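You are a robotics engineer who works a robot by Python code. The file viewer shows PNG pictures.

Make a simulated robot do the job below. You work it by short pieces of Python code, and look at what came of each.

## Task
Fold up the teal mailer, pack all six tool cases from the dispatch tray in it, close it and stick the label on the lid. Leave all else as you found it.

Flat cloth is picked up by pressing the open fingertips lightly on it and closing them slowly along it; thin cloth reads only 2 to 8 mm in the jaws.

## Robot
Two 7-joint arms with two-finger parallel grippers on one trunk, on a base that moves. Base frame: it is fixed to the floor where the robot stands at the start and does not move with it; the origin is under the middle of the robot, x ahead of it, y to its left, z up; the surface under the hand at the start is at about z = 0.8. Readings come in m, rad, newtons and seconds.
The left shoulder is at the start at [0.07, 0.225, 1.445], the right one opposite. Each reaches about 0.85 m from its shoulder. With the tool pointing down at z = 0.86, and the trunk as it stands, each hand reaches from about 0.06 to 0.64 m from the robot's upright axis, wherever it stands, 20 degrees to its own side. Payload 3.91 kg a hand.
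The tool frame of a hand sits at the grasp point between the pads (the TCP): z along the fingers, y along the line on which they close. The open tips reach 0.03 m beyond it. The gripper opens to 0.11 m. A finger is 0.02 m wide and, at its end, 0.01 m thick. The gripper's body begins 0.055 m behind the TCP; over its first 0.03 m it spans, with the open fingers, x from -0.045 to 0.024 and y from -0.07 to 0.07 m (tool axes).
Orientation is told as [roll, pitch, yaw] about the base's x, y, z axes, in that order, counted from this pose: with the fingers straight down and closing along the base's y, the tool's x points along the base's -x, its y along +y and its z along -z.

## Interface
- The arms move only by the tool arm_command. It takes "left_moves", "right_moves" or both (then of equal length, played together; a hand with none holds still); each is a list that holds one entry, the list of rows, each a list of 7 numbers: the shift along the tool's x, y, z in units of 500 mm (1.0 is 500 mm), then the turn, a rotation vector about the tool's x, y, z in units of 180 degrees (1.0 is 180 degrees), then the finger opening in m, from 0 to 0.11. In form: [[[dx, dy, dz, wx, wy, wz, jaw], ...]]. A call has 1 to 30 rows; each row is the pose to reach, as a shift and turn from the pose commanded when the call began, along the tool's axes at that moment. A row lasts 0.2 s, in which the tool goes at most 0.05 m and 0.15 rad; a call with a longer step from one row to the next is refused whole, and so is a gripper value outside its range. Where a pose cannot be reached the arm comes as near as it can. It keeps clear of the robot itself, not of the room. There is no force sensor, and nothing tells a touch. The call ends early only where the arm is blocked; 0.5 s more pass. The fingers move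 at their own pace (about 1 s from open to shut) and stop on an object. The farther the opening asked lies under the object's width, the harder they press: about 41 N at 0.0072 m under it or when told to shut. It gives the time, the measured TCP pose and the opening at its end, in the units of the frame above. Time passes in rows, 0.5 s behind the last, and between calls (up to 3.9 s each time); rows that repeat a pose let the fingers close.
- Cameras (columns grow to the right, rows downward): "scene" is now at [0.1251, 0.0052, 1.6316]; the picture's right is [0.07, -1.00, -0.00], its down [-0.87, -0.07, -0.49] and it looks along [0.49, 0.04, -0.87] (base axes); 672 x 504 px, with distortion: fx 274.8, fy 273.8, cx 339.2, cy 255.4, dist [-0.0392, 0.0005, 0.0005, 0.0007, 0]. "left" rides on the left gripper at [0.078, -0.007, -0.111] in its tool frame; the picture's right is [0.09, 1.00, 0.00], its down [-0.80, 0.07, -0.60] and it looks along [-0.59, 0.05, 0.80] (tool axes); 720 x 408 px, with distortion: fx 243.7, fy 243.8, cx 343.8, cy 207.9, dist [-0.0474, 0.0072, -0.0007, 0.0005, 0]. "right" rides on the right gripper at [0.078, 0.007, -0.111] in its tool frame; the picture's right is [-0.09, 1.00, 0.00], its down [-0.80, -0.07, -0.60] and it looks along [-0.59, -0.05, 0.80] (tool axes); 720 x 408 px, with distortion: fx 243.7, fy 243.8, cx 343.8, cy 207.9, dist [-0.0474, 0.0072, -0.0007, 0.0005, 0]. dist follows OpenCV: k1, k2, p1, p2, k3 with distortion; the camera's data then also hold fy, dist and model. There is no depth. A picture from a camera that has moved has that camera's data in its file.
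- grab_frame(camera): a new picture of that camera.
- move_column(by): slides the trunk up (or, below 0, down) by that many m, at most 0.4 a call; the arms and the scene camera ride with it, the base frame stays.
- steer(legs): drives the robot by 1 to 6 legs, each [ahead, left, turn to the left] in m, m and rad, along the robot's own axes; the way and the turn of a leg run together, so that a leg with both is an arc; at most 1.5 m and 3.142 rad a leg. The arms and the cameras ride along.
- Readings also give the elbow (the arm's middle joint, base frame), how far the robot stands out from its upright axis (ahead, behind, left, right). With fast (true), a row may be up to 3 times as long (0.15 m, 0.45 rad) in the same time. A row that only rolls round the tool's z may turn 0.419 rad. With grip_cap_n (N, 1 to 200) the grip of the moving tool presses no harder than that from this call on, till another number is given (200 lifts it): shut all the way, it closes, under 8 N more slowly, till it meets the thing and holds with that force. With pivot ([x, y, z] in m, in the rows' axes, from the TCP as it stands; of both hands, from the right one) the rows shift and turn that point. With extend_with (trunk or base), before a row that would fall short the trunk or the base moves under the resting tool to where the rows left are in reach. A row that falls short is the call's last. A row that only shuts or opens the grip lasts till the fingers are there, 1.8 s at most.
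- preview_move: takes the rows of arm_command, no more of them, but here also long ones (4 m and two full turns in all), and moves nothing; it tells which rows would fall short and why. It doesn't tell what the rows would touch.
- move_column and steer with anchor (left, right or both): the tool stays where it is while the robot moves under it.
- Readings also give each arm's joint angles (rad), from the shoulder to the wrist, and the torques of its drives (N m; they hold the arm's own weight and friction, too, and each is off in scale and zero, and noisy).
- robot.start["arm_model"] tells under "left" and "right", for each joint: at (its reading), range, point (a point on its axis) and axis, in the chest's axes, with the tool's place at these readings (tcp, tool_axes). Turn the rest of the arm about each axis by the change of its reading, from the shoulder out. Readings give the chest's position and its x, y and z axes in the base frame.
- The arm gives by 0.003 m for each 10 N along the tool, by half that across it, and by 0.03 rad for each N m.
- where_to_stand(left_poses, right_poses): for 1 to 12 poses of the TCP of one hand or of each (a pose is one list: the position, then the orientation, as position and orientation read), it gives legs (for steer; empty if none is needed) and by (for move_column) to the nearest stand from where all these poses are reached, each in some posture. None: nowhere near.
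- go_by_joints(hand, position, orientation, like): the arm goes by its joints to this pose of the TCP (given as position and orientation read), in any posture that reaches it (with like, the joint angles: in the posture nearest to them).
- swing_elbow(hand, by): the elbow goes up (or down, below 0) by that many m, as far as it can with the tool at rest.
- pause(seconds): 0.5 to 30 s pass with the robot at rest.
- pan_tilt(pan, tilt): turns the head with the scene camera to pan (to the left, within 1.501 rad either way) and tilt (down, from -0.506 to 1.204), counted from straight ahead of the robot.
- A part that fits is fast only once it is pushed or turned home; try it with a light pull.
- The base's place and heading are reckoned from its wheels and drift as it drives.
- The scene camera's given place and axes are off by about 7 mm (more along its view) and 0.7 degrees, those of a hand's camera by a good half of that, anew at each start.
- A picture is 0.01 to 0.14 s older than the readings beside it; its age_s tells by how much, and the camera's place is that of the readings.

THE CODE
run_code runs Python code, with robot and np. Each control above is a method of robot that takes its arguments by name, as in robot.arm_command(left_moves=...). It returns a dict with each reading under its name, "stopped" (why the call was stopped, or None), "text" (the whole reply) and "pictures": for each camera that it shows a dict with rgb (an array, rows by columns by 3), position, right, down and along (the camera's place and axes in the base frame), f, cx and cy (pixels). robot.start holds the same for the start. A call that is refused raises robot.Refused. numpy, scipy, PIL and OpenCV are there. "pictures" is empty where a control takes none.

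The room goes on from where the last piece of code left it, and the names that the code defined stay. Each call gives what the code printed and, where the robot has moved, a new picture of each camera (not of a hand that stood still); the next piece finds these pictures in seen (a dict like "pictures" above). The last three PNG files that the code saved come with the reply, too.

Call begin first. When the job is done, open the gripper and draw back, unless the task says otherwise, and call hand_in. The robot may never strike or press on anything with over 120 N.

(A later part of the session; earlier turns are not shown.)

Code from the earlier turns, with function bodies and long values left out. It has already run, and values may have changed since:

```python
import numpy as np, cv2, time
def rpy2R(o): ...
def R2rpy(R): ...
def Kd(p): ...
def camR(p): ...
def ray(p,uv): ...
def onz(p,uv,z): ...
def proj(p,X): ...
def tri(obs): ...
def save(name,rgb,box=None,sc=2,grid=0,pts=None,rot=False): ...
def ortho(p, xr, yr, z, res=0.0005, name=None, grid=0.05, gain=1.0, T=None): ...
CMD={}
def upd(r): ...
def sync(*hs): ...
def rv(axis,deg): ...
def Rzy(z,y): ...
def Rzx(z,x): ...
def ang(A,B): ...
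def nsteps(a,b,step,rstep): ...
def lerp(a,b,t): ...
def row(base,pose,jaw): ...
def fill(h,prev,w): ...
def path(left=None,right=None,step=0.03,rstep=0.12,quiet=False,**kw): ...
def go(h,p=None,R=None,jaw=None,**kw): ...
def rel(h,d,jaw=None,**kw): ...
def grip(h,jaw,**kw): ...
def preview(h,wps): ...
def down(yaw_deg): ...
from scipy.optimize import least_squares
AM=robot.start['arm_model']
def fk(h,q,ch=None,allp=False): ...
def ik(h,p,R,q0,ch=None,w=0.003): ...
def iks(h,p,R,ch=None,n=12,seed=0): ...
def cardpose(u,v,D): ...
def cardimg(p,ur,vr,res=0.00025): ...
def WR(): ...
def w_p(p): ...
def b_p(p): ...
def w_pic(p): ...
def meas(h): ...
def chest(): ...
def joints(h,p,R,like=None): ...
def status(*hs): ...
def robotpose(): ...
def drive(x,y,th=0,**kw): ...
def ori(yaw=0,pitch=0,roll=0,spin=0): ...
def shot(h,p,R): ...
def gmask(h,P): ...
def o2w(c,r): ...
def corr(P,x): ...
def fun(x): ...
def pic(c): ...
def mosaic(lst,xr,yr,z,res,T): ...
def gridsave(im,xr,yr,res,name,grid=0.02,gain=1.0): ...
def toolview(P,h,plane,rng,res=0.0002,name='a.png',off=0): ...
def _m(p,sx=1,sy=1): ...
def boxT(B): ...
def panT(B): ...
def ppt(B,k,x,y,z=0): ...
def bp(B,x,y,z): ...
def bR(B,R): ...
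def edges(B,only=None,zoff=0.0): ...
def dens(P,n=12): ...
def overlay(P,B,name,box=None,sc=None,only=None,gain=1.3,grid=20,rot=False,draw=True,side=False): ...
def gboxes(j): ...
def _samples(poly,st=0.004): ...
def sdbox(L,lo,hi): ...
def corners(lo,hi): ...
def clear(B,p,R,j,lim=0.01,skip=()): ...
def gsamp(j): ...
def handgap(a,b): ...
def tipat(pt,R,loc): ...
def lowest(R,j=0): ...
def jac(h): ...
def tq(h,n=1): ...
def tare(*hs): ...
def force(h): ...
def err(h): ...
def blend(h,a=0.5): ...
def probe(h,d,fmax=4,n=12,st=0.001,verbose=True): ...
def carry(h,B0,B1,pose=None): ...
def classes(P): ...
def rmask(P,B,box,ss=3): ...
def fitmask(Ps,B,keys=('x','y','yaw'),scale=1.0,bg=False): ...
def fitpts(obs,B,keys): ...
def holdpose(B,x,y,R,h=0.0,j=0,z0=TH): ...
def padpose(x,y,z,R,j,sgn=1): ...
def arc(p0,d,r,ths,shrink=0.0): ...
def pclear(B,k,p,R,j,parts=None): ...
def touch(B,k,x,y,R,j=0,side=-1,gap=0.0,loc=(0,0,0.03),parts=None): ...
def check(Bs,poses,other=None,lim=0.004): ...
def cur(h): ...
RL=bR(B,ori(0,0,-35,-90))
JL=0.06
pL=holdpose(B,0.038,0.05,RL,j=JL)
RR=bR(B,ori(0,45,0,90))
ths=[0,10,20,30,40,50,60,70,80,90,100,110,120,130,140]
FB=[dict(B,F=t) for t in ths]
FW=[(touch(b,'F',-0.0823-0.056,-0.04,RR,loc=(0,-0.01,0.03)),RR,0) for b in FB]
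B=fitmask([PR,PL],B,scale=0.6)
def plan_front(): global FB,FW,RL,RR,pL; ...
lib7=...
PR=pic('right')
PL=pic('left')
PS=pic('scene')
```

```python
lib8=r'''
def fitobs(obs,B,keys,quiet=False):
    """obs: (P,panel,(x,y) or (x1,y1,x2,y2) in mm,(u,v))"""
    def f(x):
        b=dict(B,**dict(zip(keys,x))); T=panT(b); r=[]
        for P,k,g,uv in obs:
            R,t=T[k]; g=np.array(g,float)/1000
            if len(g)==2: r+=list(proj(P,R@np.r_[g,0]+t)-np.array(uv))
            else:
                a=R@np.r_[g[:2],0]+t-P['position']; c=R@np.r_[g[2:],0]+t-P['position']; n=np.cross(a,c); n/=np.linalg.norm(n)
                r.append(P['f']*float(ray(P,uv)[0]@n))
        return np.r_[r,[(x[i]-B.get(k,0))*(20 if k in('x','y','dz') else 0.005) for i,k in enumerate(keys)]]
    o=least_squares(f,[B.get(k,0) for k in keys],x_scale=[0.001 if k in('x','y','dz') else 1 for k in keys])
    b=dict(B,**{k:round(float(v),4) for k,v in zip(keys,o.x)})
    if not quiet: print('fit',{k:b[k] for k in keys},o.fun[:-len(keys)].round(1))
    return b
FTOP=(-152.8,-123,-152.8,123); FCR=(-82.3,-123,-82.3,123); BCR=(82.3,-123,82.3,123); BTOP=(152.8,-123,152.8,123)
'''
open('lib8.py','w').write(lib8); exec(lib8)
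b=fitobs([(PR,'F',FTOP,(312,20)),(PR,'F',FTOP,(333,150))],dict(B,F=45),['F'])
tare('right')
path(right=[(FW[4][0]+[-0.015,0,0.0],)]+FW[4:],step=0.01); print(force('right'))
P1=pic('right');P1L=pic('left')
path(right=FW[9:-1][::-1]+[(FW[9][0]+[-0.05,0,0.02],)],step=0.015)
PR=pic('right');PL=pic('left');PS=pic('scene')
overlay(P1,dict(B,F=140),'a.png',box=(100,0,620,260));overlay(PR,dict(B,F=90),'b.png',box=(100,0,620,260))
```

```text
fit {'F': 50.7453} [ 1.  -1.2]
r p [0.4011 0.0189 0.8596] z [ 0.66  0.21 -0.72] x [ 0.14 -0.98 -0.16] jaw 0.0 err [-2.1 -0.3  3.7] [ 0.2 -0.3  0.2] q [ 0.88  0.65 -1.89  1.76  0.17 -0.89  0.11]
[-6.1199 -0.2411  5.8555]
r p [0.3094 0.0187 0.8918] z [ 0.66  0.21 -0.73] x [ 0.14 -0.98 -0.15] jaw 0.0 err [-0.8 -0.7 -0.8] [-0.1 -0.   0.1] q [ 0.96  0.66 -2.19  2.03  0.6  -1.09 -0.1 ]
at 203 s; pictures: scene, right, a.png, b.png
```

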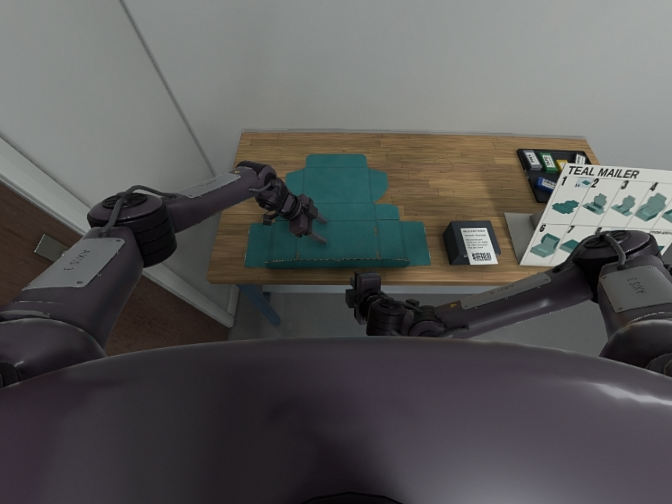

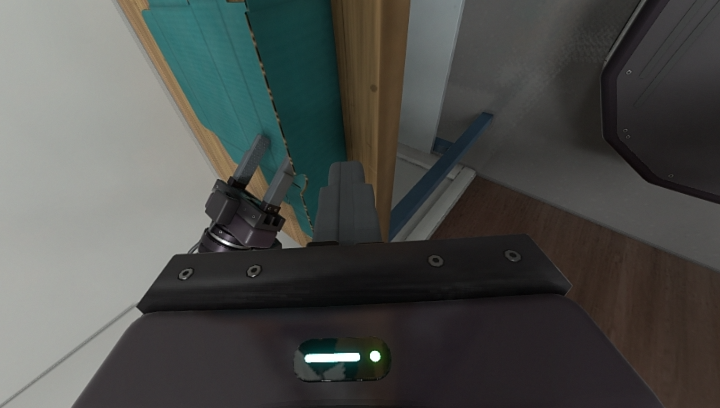

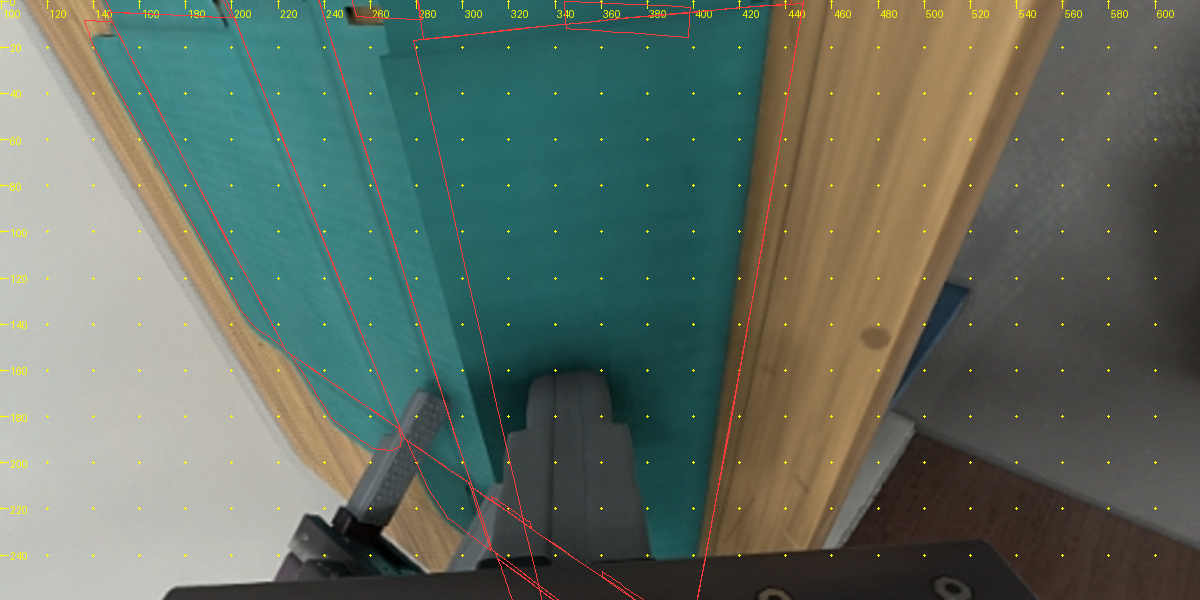

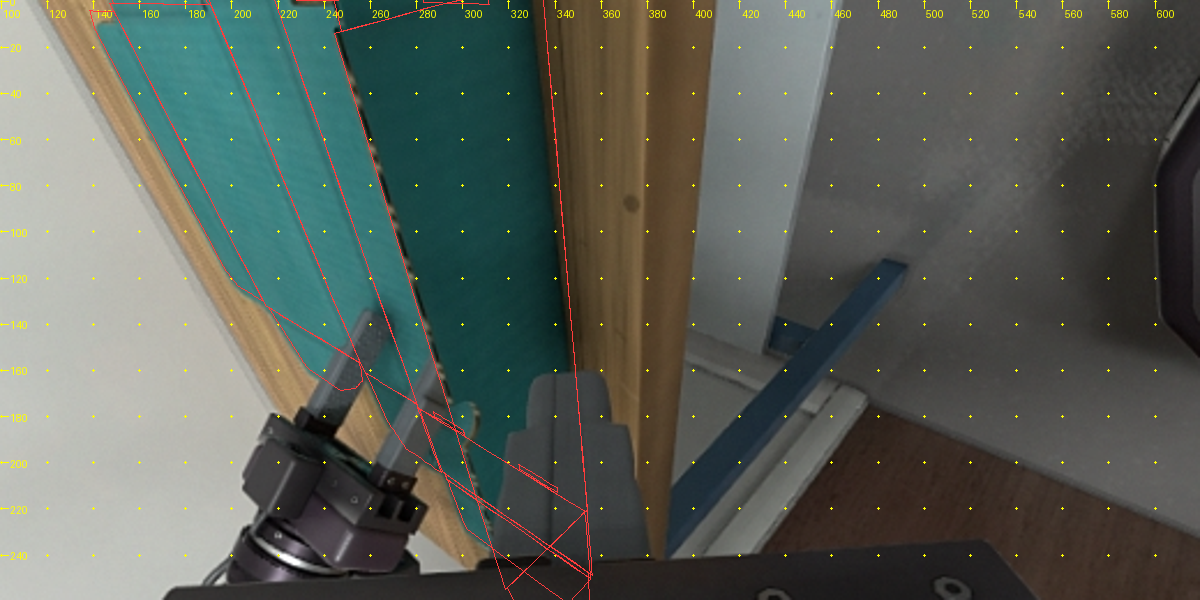

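```python
path(left=[(CMD['left'][0]+[0,0.01,0.07],),([0.47,0.24,0.95],ori(-60,10))],right=[(CMD['right'][0]+[0,0,0.04],),([0.40,-0.02,0.95],ori(90,5),0.05)])
blend('left');blend('right')
PR=pic('right');PL=pic('left');PS=pic('scene')
B=fitmask([PR,PL],dict(B,F=87),keys=('x','y','yaw','F'),scale=0.5)
overlay(PR,B,'a.png',box=(0,0,720,260));overlay(PL,B,'b.png',box=(0,0,720,260))
```

```text
l p [0.4719 0.2386 0.9482] z [ 0.09 -0.15 -0.98] x [-0.49  0.85 -0.18] jaw 0.0599 err [ 1.9 -1.4 -1.8] [-0.2 -0.3 -0.2] q [ 1.23  0.72 -1.52  1.5  -1.2  -0.19  1.23]
r p [ 0.4019 -0.0207  0.9519] z [ 0.01  0.09 -1.  ] x [ 0.   -1.   -0.09] jaw 0.0499 err [ 1.9 -0.7  1.9] [ 0.2 -0.4 -0. ] q [ 1.07  0.54 -1.34  1.62 -1.46 -0.39  0.99]
fit {'x': 0.4768, 'y': 0.067, 'yaw': 0.6461, 'F': 84.323} 5889
at 206 s; pictures: scene, right, left, a.png, b.png
```

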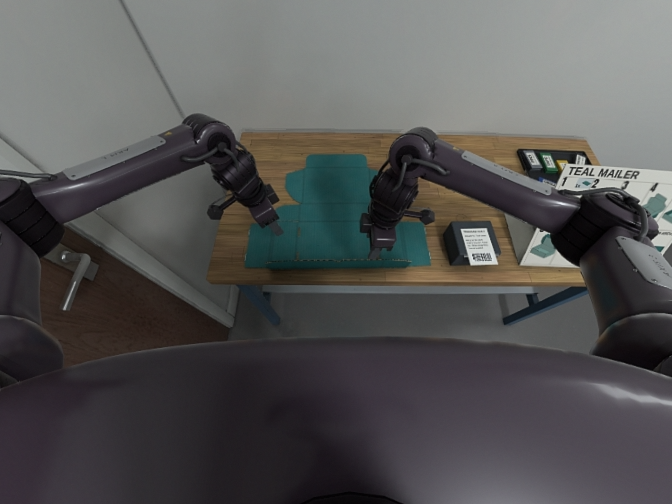

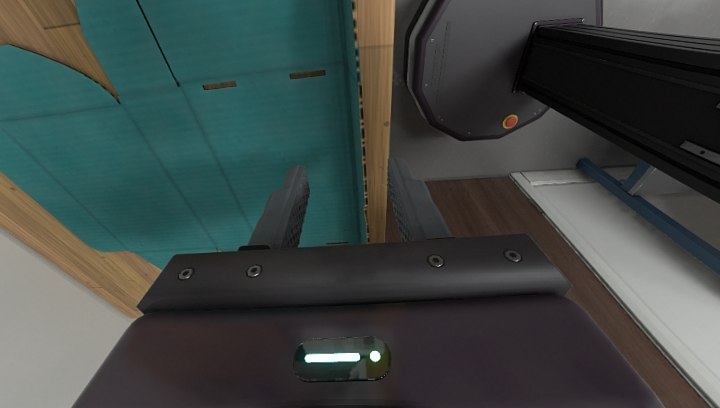

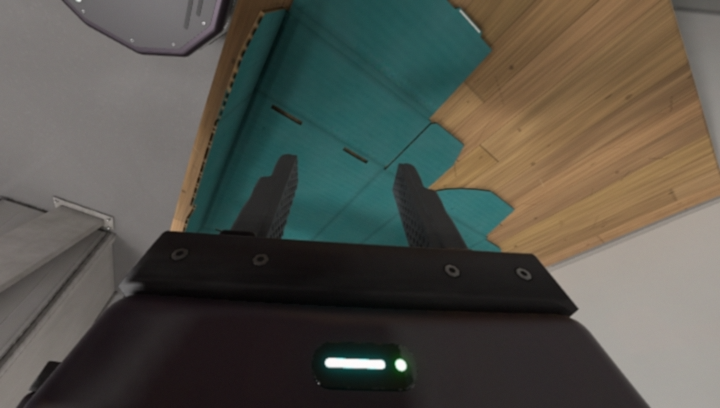

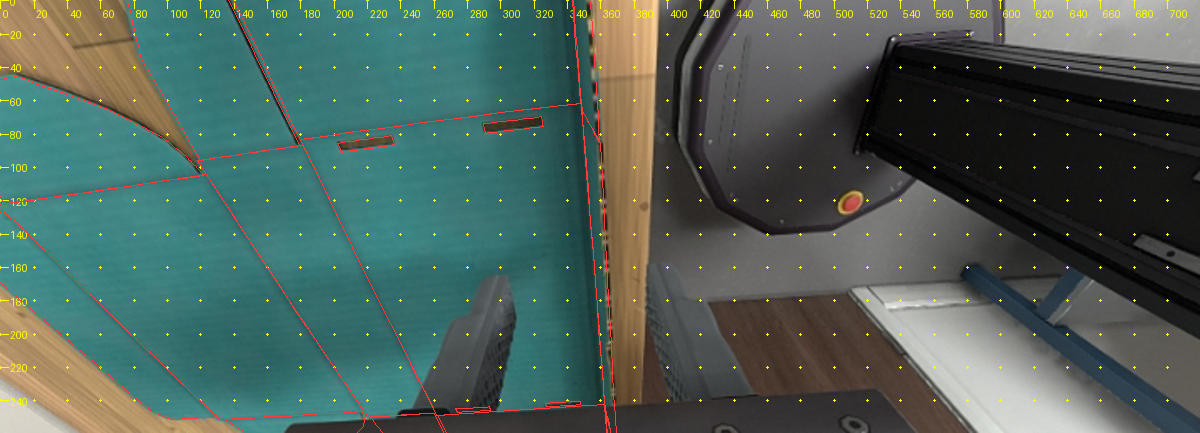

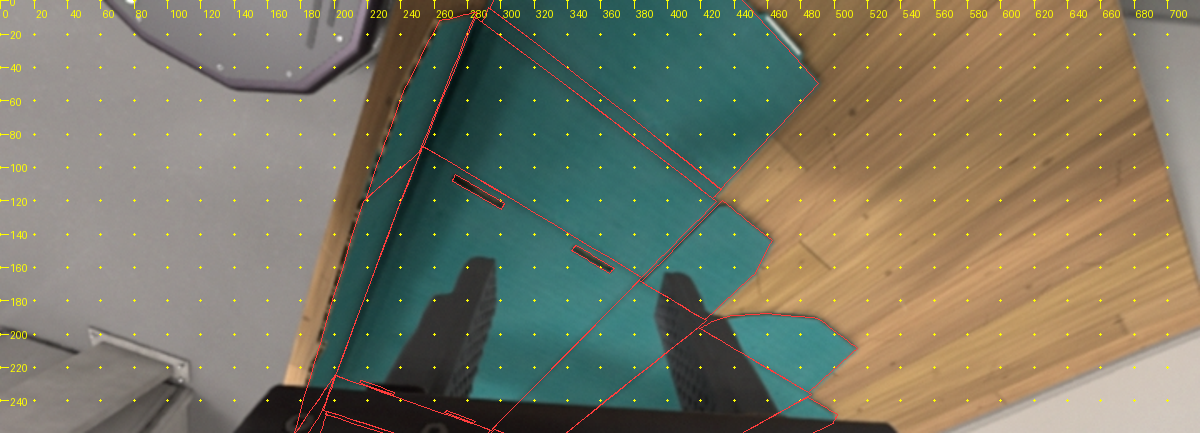

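```python
def pinchpose(B,k,x,y,R,depth_loc=0.0):
    return tipat(ppt(B,k,x,y),R,[0,0,depth_loc])
b90=dict(B,F=88)
RR=bR(B,ori(0,2,0,90)); pR=pinchpose(b90,'F',-0.0823-0.030,0.04,RR,0.03)
Bt=dict(B,x=0.46,y=0.03,yaw=90)
Bs=[dict(B,x=B['x']+(Bt['x']-B['x'])*t,y=B['y']+(Bt['y']-B['y'])*t**2,yaw=B['yaw']+(90-B['yaw'])*t) for t in np.linspace(0.05,1,20)]
W=[carry('right',B,b,(pR,RR)) for b in Bs]
print(pR,W[-1][0],clear(B,pR,RR,0.04))
print('ymin',min(min(e[:,1].min() for k,e in edges(b)) for b in Bs),'ymax',max(max(e[:,1].max() for k,e in edges(b)) for b in Bs))
print(preview('right',[(pR+[0,0,0.06],RR,0.04),(pR,)]+W))
```

```text
[0.392  0.106  0.8615] [ 0.42   -0.0544  0.8615] {}
ymin -0.21748321241418533 ymax 0.4345829002392212
every row is in reach
at 206 s; pictures: scene
```

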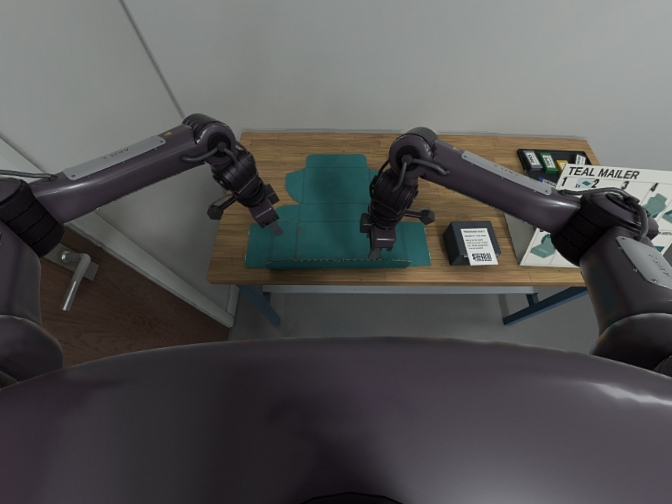

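```python
go('left',[0.40,0.34,0.98],ori(-40,20),quiet=True)
path(right=[(pR+[0,0,0.07],RR,0.04),(pR,)],step=0.02)
grip('right',0.0)
ok=path(right=[(w[0]+[0,0,0.0005],w[1]) for w in W],step=0.012,rstep=0.06)
grip('right',0.04)
rel('right',[0,0,0.08])
PR=pic('right');PL=pic('left');PS=pic('scene')
B=fitmask([PR,PL,PS],Bt,keys=('x','y','yaw','F'),scale=0.5)
overlay(PS,B,'a.png')
```

```text
r p [0.3911 0.1076 0.8612] z [ 0.03  0.   -1.  ] x [ 0.02 -1.   -0.  ] jaw 0.0402 err [-0.9  1.5 -0.3] [0.1 0.2 0.2] q [ 1.23  0.03 -1.87  1.2  -1.14 -0.24  1.16]
r p [0.3898 0.1052 0.8619] z [ 0.03  0.   -1.  ] x [ 0.01 -1.   -0.  ] jaw 0.0024 err [-2.1 -0.8  0.4] [0.1 0.3 0.1] q [ 1.23  0.03 -1.87  1.2  -1.14 -0.24  1.17]
r p [ 0.4196 -0.0551  0.861 ] z [-0.01  0.04 -1.  ] x [ 1.    0.   -0.01] jaw 0.0024 err [-0.4 -0.7 -1. ] [0.2 0.3 0.3] q [ 1.45  0.41 -2.16  1.45 -0.89 -0.02 -0.5 ]
r p [ 0.4183 -0.0541  0.8594] z [ 0.    0.03 -1.  ] x [1. 0. 0.] jaw 0.0407 err [-1.7  0.3 -2.6] [-0.2 -0.1  0.1] q [ 1.45  0.4  -2.17  1.46 -0.89 -0.03 -0.5 ]
r p [ 0.4222 -0.0531  0.9424] z [ 0.    0.03 -1.  ] x [1. 0. 0.] jaw 0.0407 err [2.2 1.3 0.4] [-0.2 -0.1  0.1] q [ 1.61  0.48 -2.09  1.63 -1.04  0.01 -0.43]
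fit {'x': 0.4584, 'y': 0.0278, 'yaw': 89.8217, 'F': 86.0113} 5738
at 223 s; pictures: scene, right, left, a.png
```

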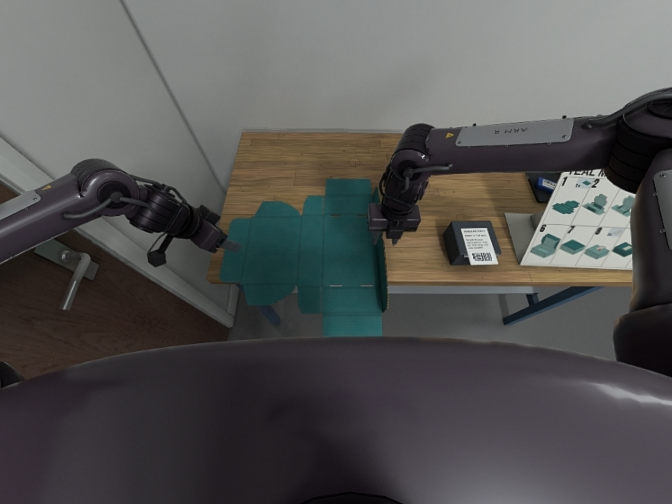

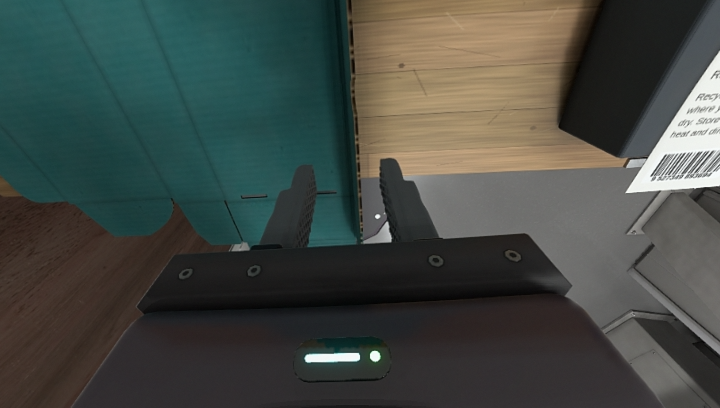

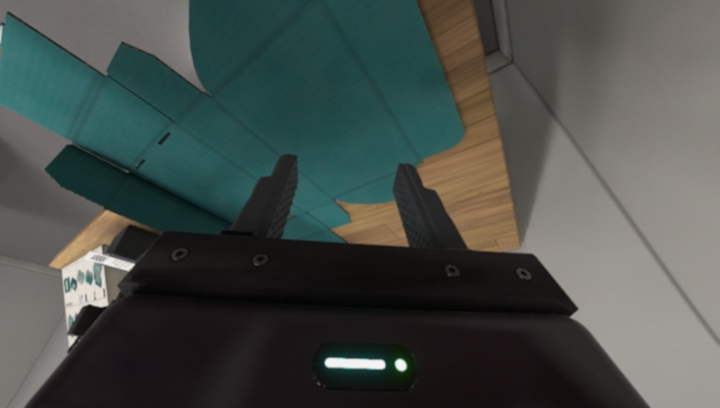

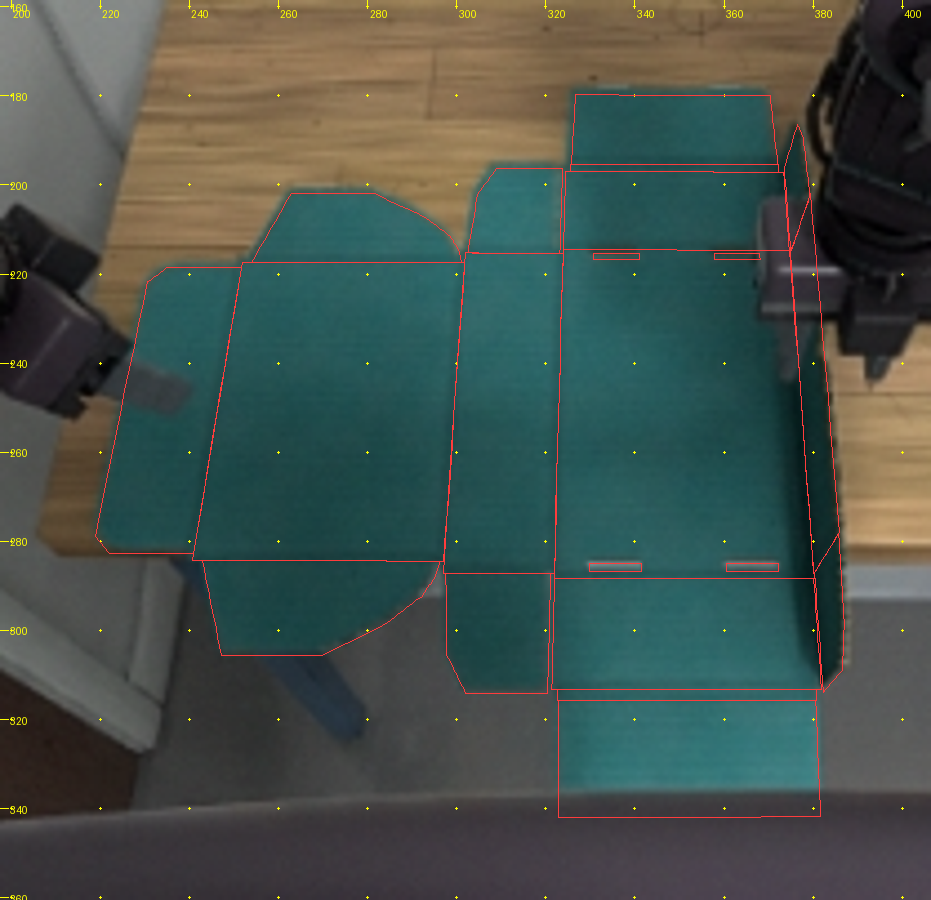

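```python
def attach(B,k,pl,Rl):
    R,t=panT(B)[k]; return (R@np.array(pl)+t,R@Rl)
def Bstate(B,t): return dict(B,B=t,lid=-8*min(1,t/40))
Rl=Rzx([-np.sin(np.radians(8)),-np.cos(np.radians(8)),0],[-1,0,0]); pl=np.array([0.238,0.130,0])-Rl[:,2]*0.03
TH_=list(range(0,141,10))
BB=[Bstate(B,t) for t in TH_]
BW=[attach(b,'wL',pl,Rl)+(0.003,) for b in BB]
for b,w in list(zip(BB,BW))[::2]: print(b['B'],w[0].round(3),clear(b,*w,lim=0.02))
best=[]
for pit in(20,30,35,40):
  for rol in(-30,-15,0,15):
    for spin in(-90,0,90,180):
      for x in(-0.01,-0.02):
        R=bR(B,ori(0,pit,rol,spin)); p=holdpose(B,x,0.0,R)
        c=[clear(b,p,R,0,lim=0.2,skip=('base',)) for b in (BB[-1],)]
        m=min((v[1],k,v[0]) for cc in c for k,v in cc.items() if k!='table')
        best.append((m,pit,rol,spin,x))
best.sort(reverse=True)
for b_ in best[:14]: print(b_)
```

```text
0 [0.299 0.27  0.802] {'lid': ('tip+', 12.7), 'wL': ('fin+', 0.0), 'table': ('body', -60.5)}
20 [0.299 0.263 0.85 ] {'lid': ('tip-', 12.7), 'wL': ('fin-', -0.0), 'table': ('body', -14.3)}
40 [0.299 0.24  0.894] {'lid': ('tip-', 12.7), 'wL': ('tip-', -0.0)}
60 [0.299 0.201 0.933] {'lid': ('tip+', 12.7), 'wL': ('tip+', -0.0)}
80 [0.299 0.15  0.956] {'lid': ('tip-', 12.7), 'wL': ('tip+', -0.0)}
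100 [0.299 0.095 0.96 ] {'lid': ('tip+', 12.7), 'wL': ('fin+', -0.0)}
120 [0.299 0.042 0.945] {'lid': ('tip+', 12.7), 'wL': ('fin+', -0.0)}
140 [ 0.299 -0.003  0.913] {'lid': ('tip-', 12.7), 'wL': ('fin-', -0.0)}
((-6.0, 'F', 'body'), 40, -30, 0, -0.01)
((-7.2, 'F', 'body'), 40, 15, 0, -0.01)
((-7.2, 'F', 'body'), 40, -15, 0, -0.01)
((-7.5, 'F', 'body'), 40, 0, 0, -0.02)
((-7.6, 'lid', 'body'), 40, 0, 90, -0.02)
((-7.6, 'lid', 'body'), 40, 0, -90, -0.02)
((-8.5, 'F', 'body'), 40, 0, 0, -0.01)
((-12.7, 'tuck', 'wrist'), 35, 0, 0, -0.02)
((-12.8, 'F', 'body'), 40, 15, 90, -0.02)
((-12.8, 'F', 'body'), 40, -15, -90, -0.02)
((-13.1, 'F', 'body2'), 40, 15, -90, -0.02)
((-13.1, 'F', 'body2'), 40, -15, 90, -0.02)
((-13.7, 'F', 'body'), 40, -30, 0, -0.02)
((-13.9, 'tuck', 'wrist'), 35, 15, 0, -0.02)
at 223 s; pictures: none, as the robot has not moved
```

```python
def track(h,W,q0,ch):
    q=np.array(q0,float); rg=np.array(AM[h]['range']); out=[]
    for w in W:
        q,e=ik(h,np.array(w[0]),w[1],q,ch,w=0.001); out.append((q.copy(),e,np.min(np.minimum(q-rg[:,0],rg[:,1]-q)),fk(h,q,ch,True)[2][3]))
    return out
def showtrack(T,every=1):
    for q,e,m,el in T[::every]: print('  ',q.round(2),round(e,4),round(m,2),el.round(2))
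ch=(np.array([-0.15,0.065,1.27]),np.eye(3))
sol=iks('left',BW[0][0]+[-0.06,0,0],BW[0][1],ch,n=14)
for o_ in sol: print(o_)
showtrack(track('left',BW,sol[0][1],ch),3)
RH=bR(B,ori(0,20,-15,0)); pH=holdpose(B,0.01,0.0,RH)
RS=bR(B,ori(0,40,0,0))
for R_,p_ in((RH,pH),):
    print(R_[:,0],[clear(b,p_,R_,0,lim=0.03,skip=('base',)) for b in (BB[9],)],handgap((p_,R_,0),BW[9]))
    for o_ in iks('right',p_,R_,ch,n=8): print(o_)
```

```text
(np.float64(0.69), array([-0.46,  0.48, -0.58,  1.56,  0.67,  0.48,  2.04]), array([-0.19 ,  0.419,  1.02 ]))
(np.float64(0.65), array([-0.5 ,  0.44, -0.5 ,  1.58,  0.58,  0.51,  1.99]), array([-0.2  ,  0.408,  1.019]))
(np.float64(0.55), array([-0.61,  0.16, -0.13,  1.61,  0.07,  0.58,  1.67]), array([-0.236,  0.337,  1.015]))
(np.float64(0.35), array([-0.17,  0.67, -1.11,  1.48,  1.11,  0.26,  2.32]), array([-0.115,  0.464,  1.027]))
(np.float64(0.35), array([-0.6 , -0.05,  0.13,  1.6 , -0.33,  0.55,  1.42]), array([-0.237,  0.276,  1.012]))
(np.float64(0.02), array([-0.45, -0.38,  0.58,  1.52, -0.91,  0.38,  1.06]), array([-0.191,  0.189,  1.008]))
(np.float64(0.02), array([-0.45, -0.38,  0.58,  1.52, -0.91,  0.38,  1.06]), array([-0.191,  0.189,  1.008]))
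   [-0.31  0.45 -0.57  1.48  0.59  0.42  2.05] 0.0 0.84 [-0.15  0.41  1.  ]
   [-0.35  0.6  -0.64  1.81  0.67  0.13  1.59] 0.0 0.7 [-0.16  0.45  1.03]
   [-0.28  0.57 -0.78  2.02  0.78 -0.13  0.91] 0.0 0.5 [-0.14  0.44  1.02]
   [-0.16  0.32 -0.97  1.99  0.99 -0.22  0.11] 0.0 0.48 [-0.12  0.37  0.98]
   [-0.05  0.04 -1.12  1.7   1.18 -0.14 -0.46] 0.0 0.29 [-0.09  0.29  0.97]
[-0.0029 -0.9397 -0.342 ] [{'F': ('cam', 17.5), 'table': ('tip+', 3.0)}] 90.2
(np.float64(0.49), array([ 0.97,  0.33, -1.18,  1.05, -0.97, -0.38,  0.41]), array([ 0.16 , -0.239,  1.114]))
(np.float64(0.46), array([ 1.45,  0.29, -2.11,  1.16, -0.57,  0.08,  1.03]), array([ 0.205, -0.228,  1.226]))
(np.float64(0.46), array([ 0.91,  0.31, -1.04,  1.04, -1.  , -0.46,  0.33]), array([ 0.152, -0.234,  1.099]))
(np.float64(0.42), array([ 0.76,  0.23, -0.73,  1.03, -1.04, -0.68,  0.11]), array([ 0.131, -0.214,  1.067]))
(np.float64(0.38), array([ 0.53, -0.02, -0.19,  1.08, -0.89, -1.1 , -0.43]), array([ 0.084, -0.15 ,  1.022]))
(np.float64(0.23), array([ 0.43, -0.17, -0.02,  1.16, -0.58, -1.26, -0.86]), array([ 0.059, -0.109,  1.011]))
(np.float64(0.1), array([ 0.39, -0.3 ,  0.05,  1.21, -0.12, -1.32, -1.37]), array([ 0.043, -0.072,  1.013]))
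at 223 s; pictures: none, as the robot has not moved
```

```python
path(left=[([0.40,0.34,1.03],ori(-40,30))],right=[([0.42,-0.08,1.02],ori(100,20,15),0)],quiet=True)
drive(-0.15,0.065,0)
r=upd(robot.move_column(by=-0.075)); sync(); status(); print(chest()[0])
PR=pic('right');PL=pic('left');PS=pic('scene')
B=fitmask([PR,PL],B,keys=('x','y','yaw'),scale=0.5)
BB=[Bstate(B,t) for t in TH_]; BW=[attach(b,'wL',pl,Rl)+(0.003,) for b in BB]
print(preview('left',[(BW[0][0]+[-0.04,0.02,0.10],BW[0][1],0.04),(BW[0][0]+[-0.07,0,0],)]+BW))
RH=bR(B,ori(0,20,-15,0)); pH=holdpose(B,0.01,0.0,RH)
print(preview('right',[(pH+[0,0,0.08],RH),(pH,)]))
```

```text
None [-0.1497  0.0688  0.008 ] [0.592, 0.265, 0.589, 0.463]
l p [0.3027 0.3421 0.9546] z [ 0.38 -0.32 -0.87] x [-0.66  0.56 -0.5 ] jaw 0.0599 err [0. 0. 0.] [0. 0. 0.] q [ 1.17  1.45 -1.45  2.1  -0.83 -0.12  1.42]
r p [ 0.3237 -0.0781  0.9452] z [-0.31  0.28 -0.91] x [ 0.17 -0.92 -0.35] jaw 0.0 err [0. 0. 0.] [0. 0. 0.] q [ 1.64  0.63 -1.92  1.48 -1.25  0.52  0.64]
[-0.144   0.069   1.2684]
fit {'x': 0.4598, 'y': 0.0292, 'yaw': 89.8804} 9246
every row is in reach
every row is in reach
at 229 s; pictures: scene, right, left
```

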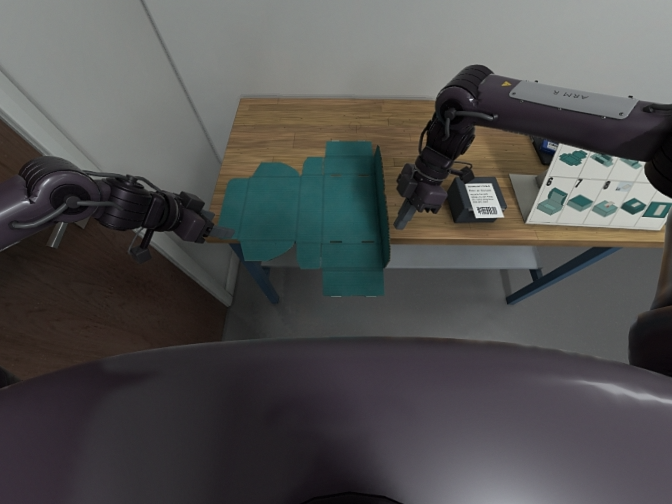

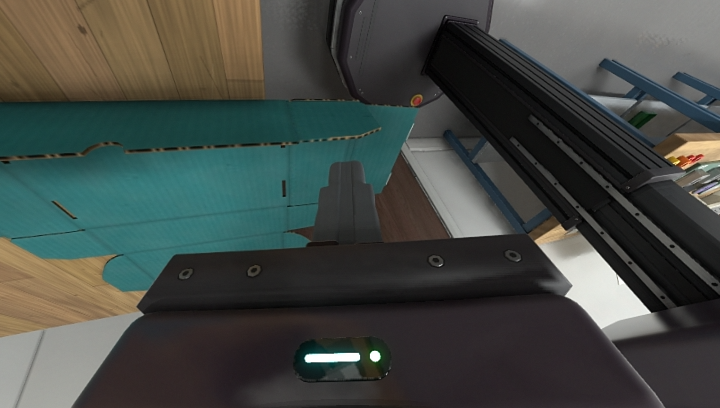

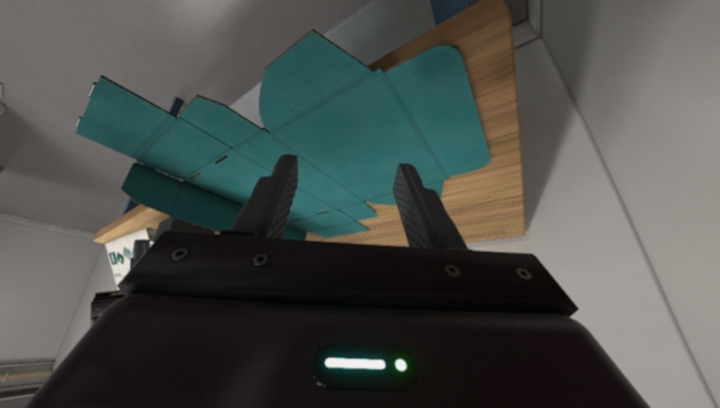

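```python
path(left=[(BW[0][0]+[-0.04,0.02,0.12],BW[0][1],0.04),(BW[0][0]+[-0.075,0,0.05],),(BW[0][0]+[-0.07,0,0],)],right=[(pH+[0,-0.03,0.11],RH),(pH+[0,0,0.06],),(pH+[0,0,0.006],)])
blend('left');blend('right')
go('right',pH+[0,0,0.003],quiet=True);probe('right',[0,0,-1],16,n=14)
PL=pic('left'); overlay(PL,B,'a.png',box=(100,0,620,260))
```

```text
l p [0.2306 0.2731 0.8019] z [ 0.99 -0.15 -0.  ] x [-0.15 -0.99 -0.  ] jaw 0.0402 err [0.  1.4 0.4] [ 0.1  0.  -0.4] q [-0.12  0.7  -1.24  1.49  1.22  0.22  2.34]
r p [0.4519 0.0295 0.8405] z [ 0.26  0.33 -0.91] x [-0.   -0.94 -0.34] jaw 0.0 err [-0.2  0.2 -1.6] [-0.3  0.1  0.1] q [ 1.37  0.37 -1.9   1.2  -0.7  -0.02  0.9 ]
right probe [(-0.8371, -0.8), (-0.8361, 0.2), (-0.8351, 1.3), (-0.8341, 2.4), (-0.8331, 3.2), (-0.8321, 5.0), (-0.8311, 6.4), (-0.8301, 8.7), (-0.8291, 8.9), (-0.8281, 12.3), (-0.8271, 14.2), (-0.8261, 17.7)] err [0.4 0.9 8.4]
at 240 s; pictures: scene, right, left, a.png
```

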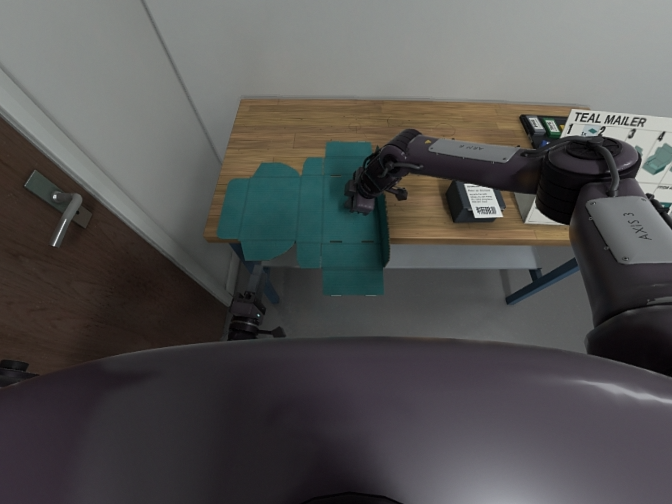

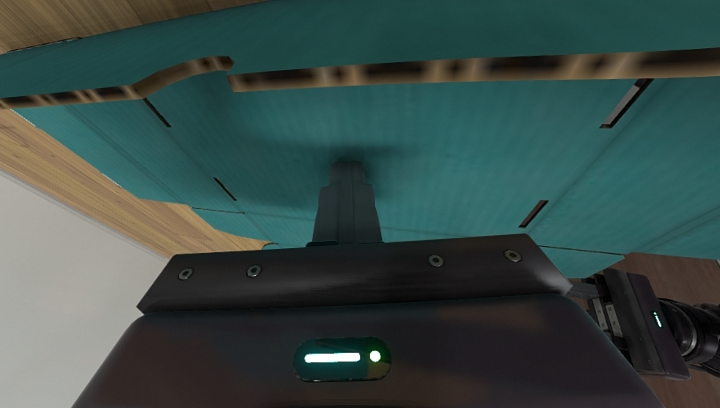

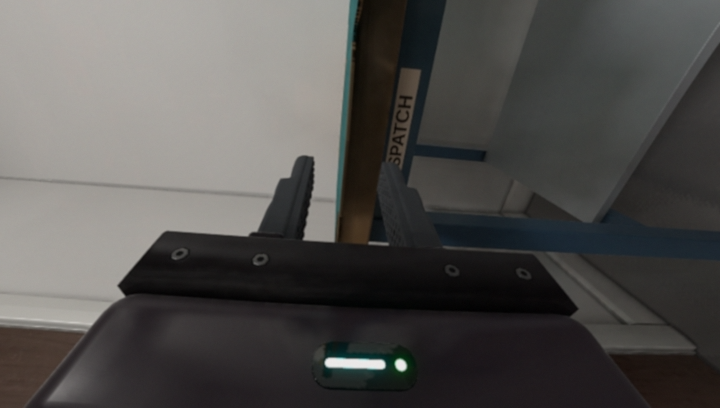

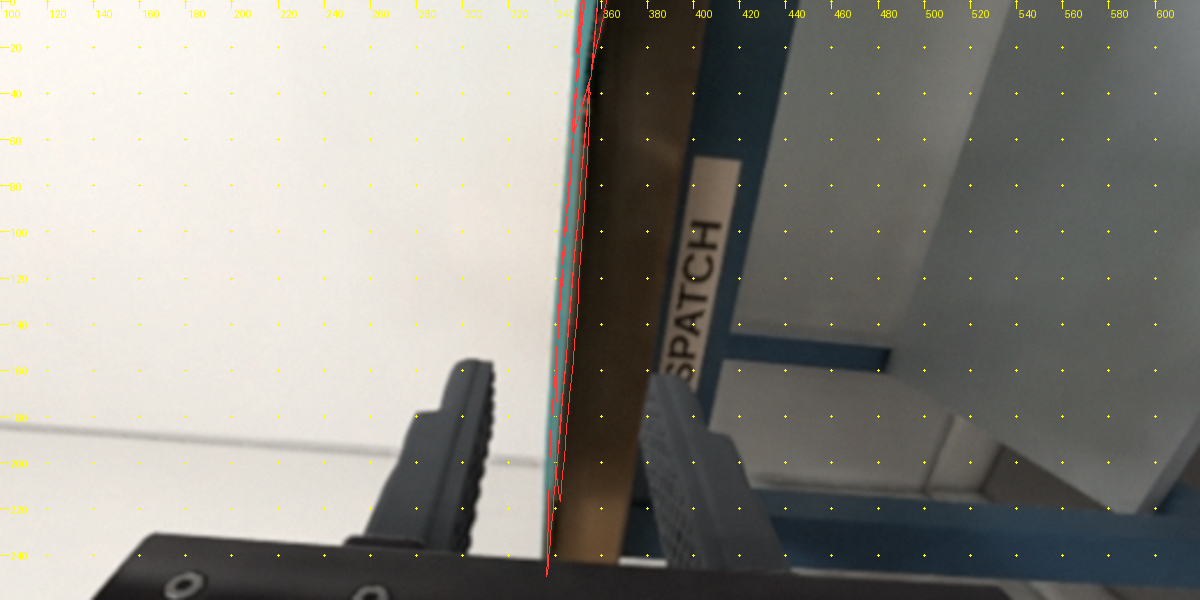

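```python
go('left',BW[0][0],step=0.02); grip('left',0.0); tare('left')
def Bpath(ts): return [attach(Bstate(B,t),'wL',pl,Rl)+(0.0,) for t in ts]
path(left=Bpath(range(5,41,5)),step=0.02); print(force('left'))
P1=pic('scene')
path(left=Bpath(range(45,101,5)),step=0.02); print(force('left'))
PS=pic('scene');PR=pic('right')
overlay(P1,Bstate(B,40),'a.png');overlay(PS,Bstate(B,100),'b.png');overlay(PR,Bstate(B,100),'c.png',box=(0,0,720,408))
```

```text
l p [0.2971 0.2697 0.8014] z [ 0.99 -0.15  0.  ] x [-0.15 -0.99  0.  ] jaw 0.0402 err [-3.5 -2.  -0.1] [-0.  -0.1 -0.2] q [-0.    0.65 -1.17  1.4   1.07  0.18  2.37]
l p [0.2969 0.2701 0.8014] z [ 0.99 -0.14  0.  ] x [-0.14 -0.99  0.  ] jaw 0.0022 err [-3.7 -1.6 -0.1] [-0.2 -0.1  0.3] q [ 0.02  0.65 -1.2   1.4   1.1   0.16  2.38]
l p [0.2994 0.2424 0.8925] z [ 0.99 -0.11 -0.09] x [-0.14 -0.83 -0.54] jaw 0.0022 err [-1.1  0.8 -1.7] [1.1 0.6 0.3] q [ 0.07  0.83 -1.27  1.86  1.09 -0.16  1.58]
[-0.5046  7.123  -8.3566]
l p [0.301  0.097  0.9595] z [ 0.99  0.02 -0.14] x [-0.14  0.05 -0.99] jaw 0.0022 err [ 0.8  0.5 -0.7] [ 1.  -0.2  0.8] q [ 0.04  0.28 -1.21  1.89  1.25 -0.28 -0.07]
[  4.1955  12.3495 -10.4409]
at 248 s; pictures: scene, left, a.png, b.png, c.png
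```

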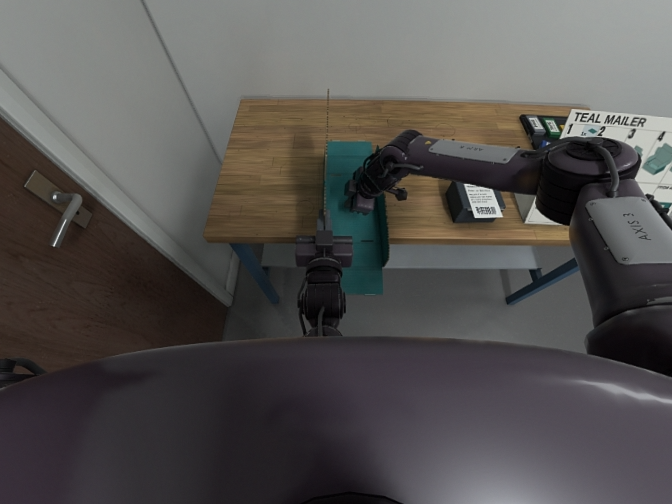

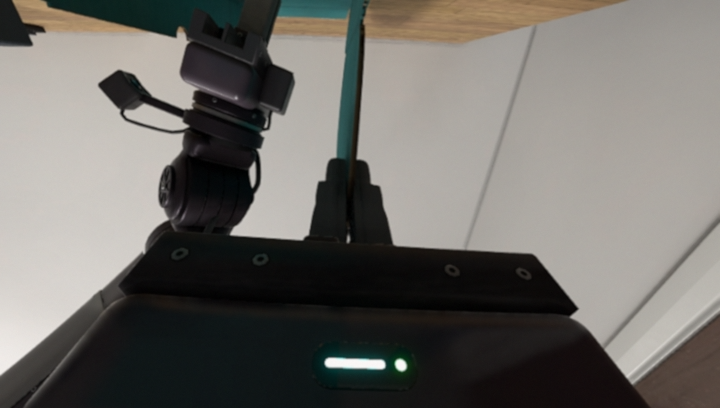

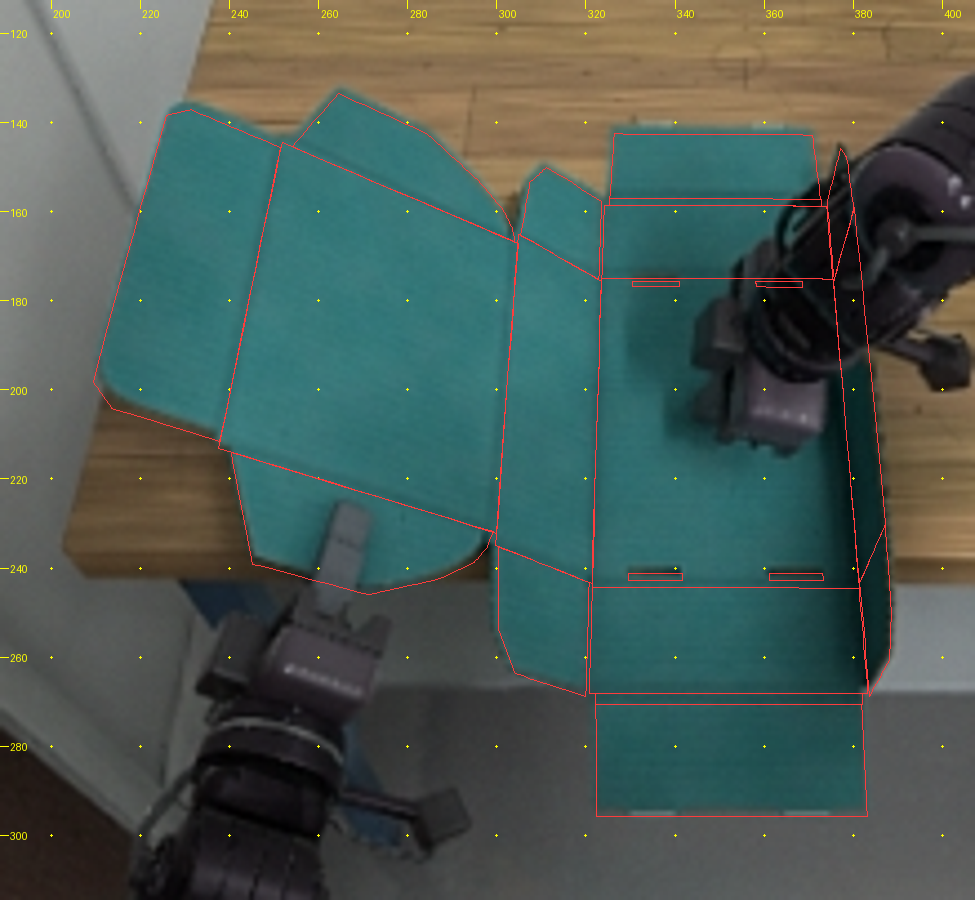

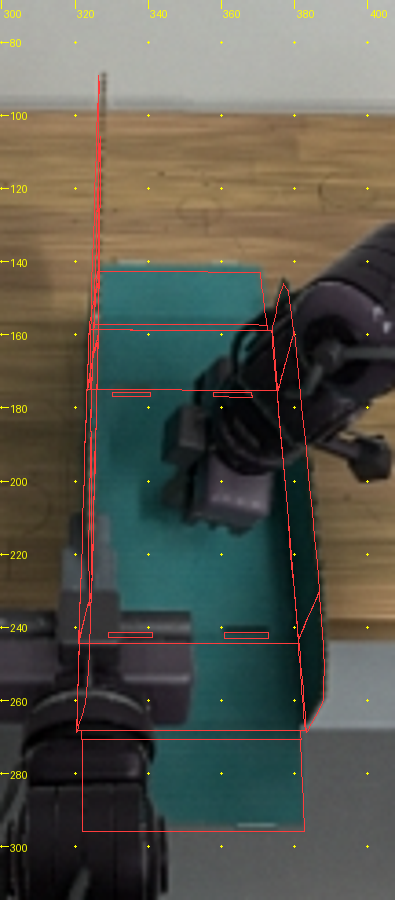

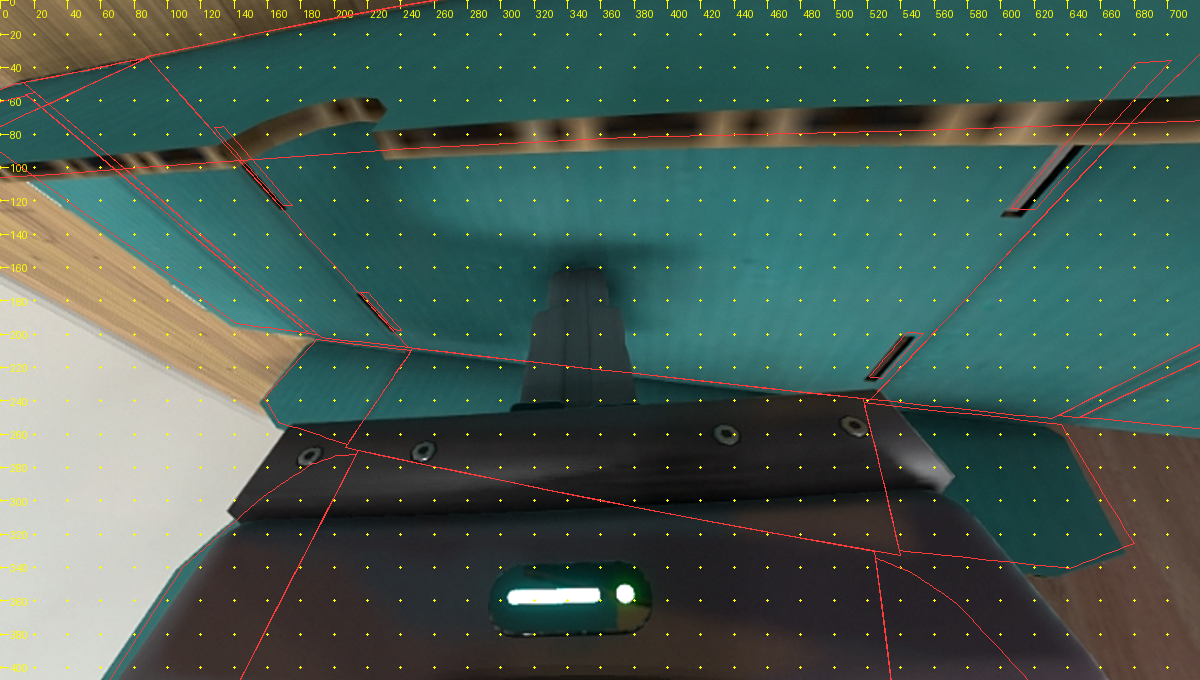

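```python
path(left=Bpath(range(95,54,-5)),step=0.025)
RS=bR(B,ori(0,38,-15,90))
pS=touch(B,'F',-0.0823-0.011,0.02,RS,gap=0.0005)
print(pS,clear(B,pS,RS,0),[ (clear(Bstate(B,t),pS,RS,0,lim=0.04,skip=('base','F')),handgap((pS,RS,0),Bpath([t])[0])) for t in (120,142)])
print(preview('right',[(pH+[0,0,0.09],RH),(pS+[0,-0.03,0.10],RS),(pS+[0,-0.01,0],),(pS,)]))
```

```text
l p [0.2999 0.213  0.9239] z [ 0.99 -0.09 -0.11] x [-0.14 -0.67 -0.73] jaw 0.0019 err [-0.6 -0.3 -0.7] [0.2 0.3 0.1] q [-0.13  0.7  -0.99  1.99  0.94 -0.16  1.1 ]
[ 0.4318 -0.0834  0.8345] {'F': ('tip-', 0.6), 'table': ('tip+', 3.5)} [({'table': ('tip+', 3.5)}, np.float64(118.9)), ({'lid': ('body', 35.9), 'tuck': ('body', 31.0), 'table': ('tip+', 3.5)}, np.float64(76.7))]
every row is in reach
at 250 s; pictures: scene, left
```

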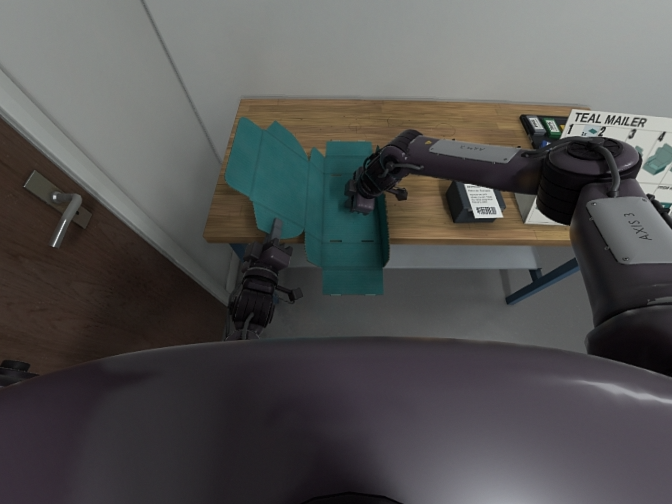

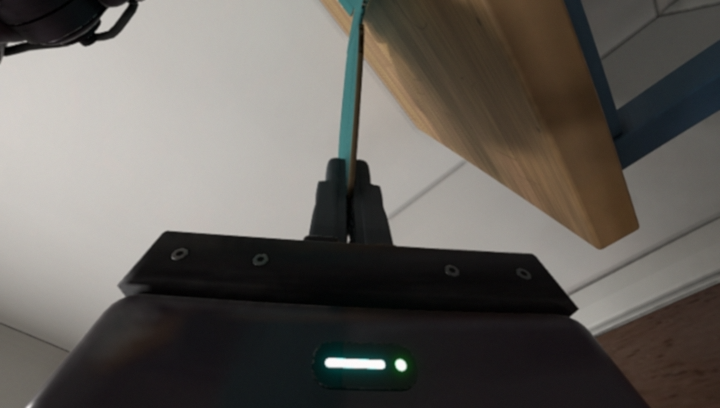

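```python
path(right=[(pH+[0,0,0.095],RH),(pS+[0,-0.03,0.10],RS),(pS+[0,-0.012,0.002],)])
blend('right'); go('right',pS)
path(left=Bpath(range(60,136,5)),step=0.02); print(force('left'))
PS=pic('scene');PR=pic('right')
overlay(PS,Bstate(B,135),'b.png');overlay(PR,Bstate(B,135),'c.png',box=(0,0,720,408))
```

```text
r p [ 0.4331 -0.0967  0.8361] z [ 0.26  0.6  -0.76] x [ 0.97 -0.16  0.2 ] jaw 0.0 err [ 1.3 -1.3 -0.4] [ 0.2  0.1 -0.1] q [ 1.42  0.74 -2.15  1.33 -0.23  0.36 -0.7 ]
r p [ 0.4324 -0.0854  0.8333] z [ 0.26  0.6  -0.76] x [ 0.97 -0.17  0.2 ] jaw 0.0 err [ 0.6 -2.  -1.2] [ 0.1  0.1 -0.3] q [ 1.41  0.72 -2.14  1.34 -0.23  0.33 -0.69]
l p [0.3013 0.0043 0.9238] z [ 0.99  0.09 -0.1 ] x [-0.13  0.61 -0.78] jaw 0.0021 err [ 1.2 -3.9  1.1] [ 1.1 -0.5  0.2] q [-0.01 -0.1  -1.17  1.47  1.26 -0.05 -0.66]
[ 4.8991 12.1062 -4.5606]
at 259 s; pictures: scene, right, left, b.png, c.png
```

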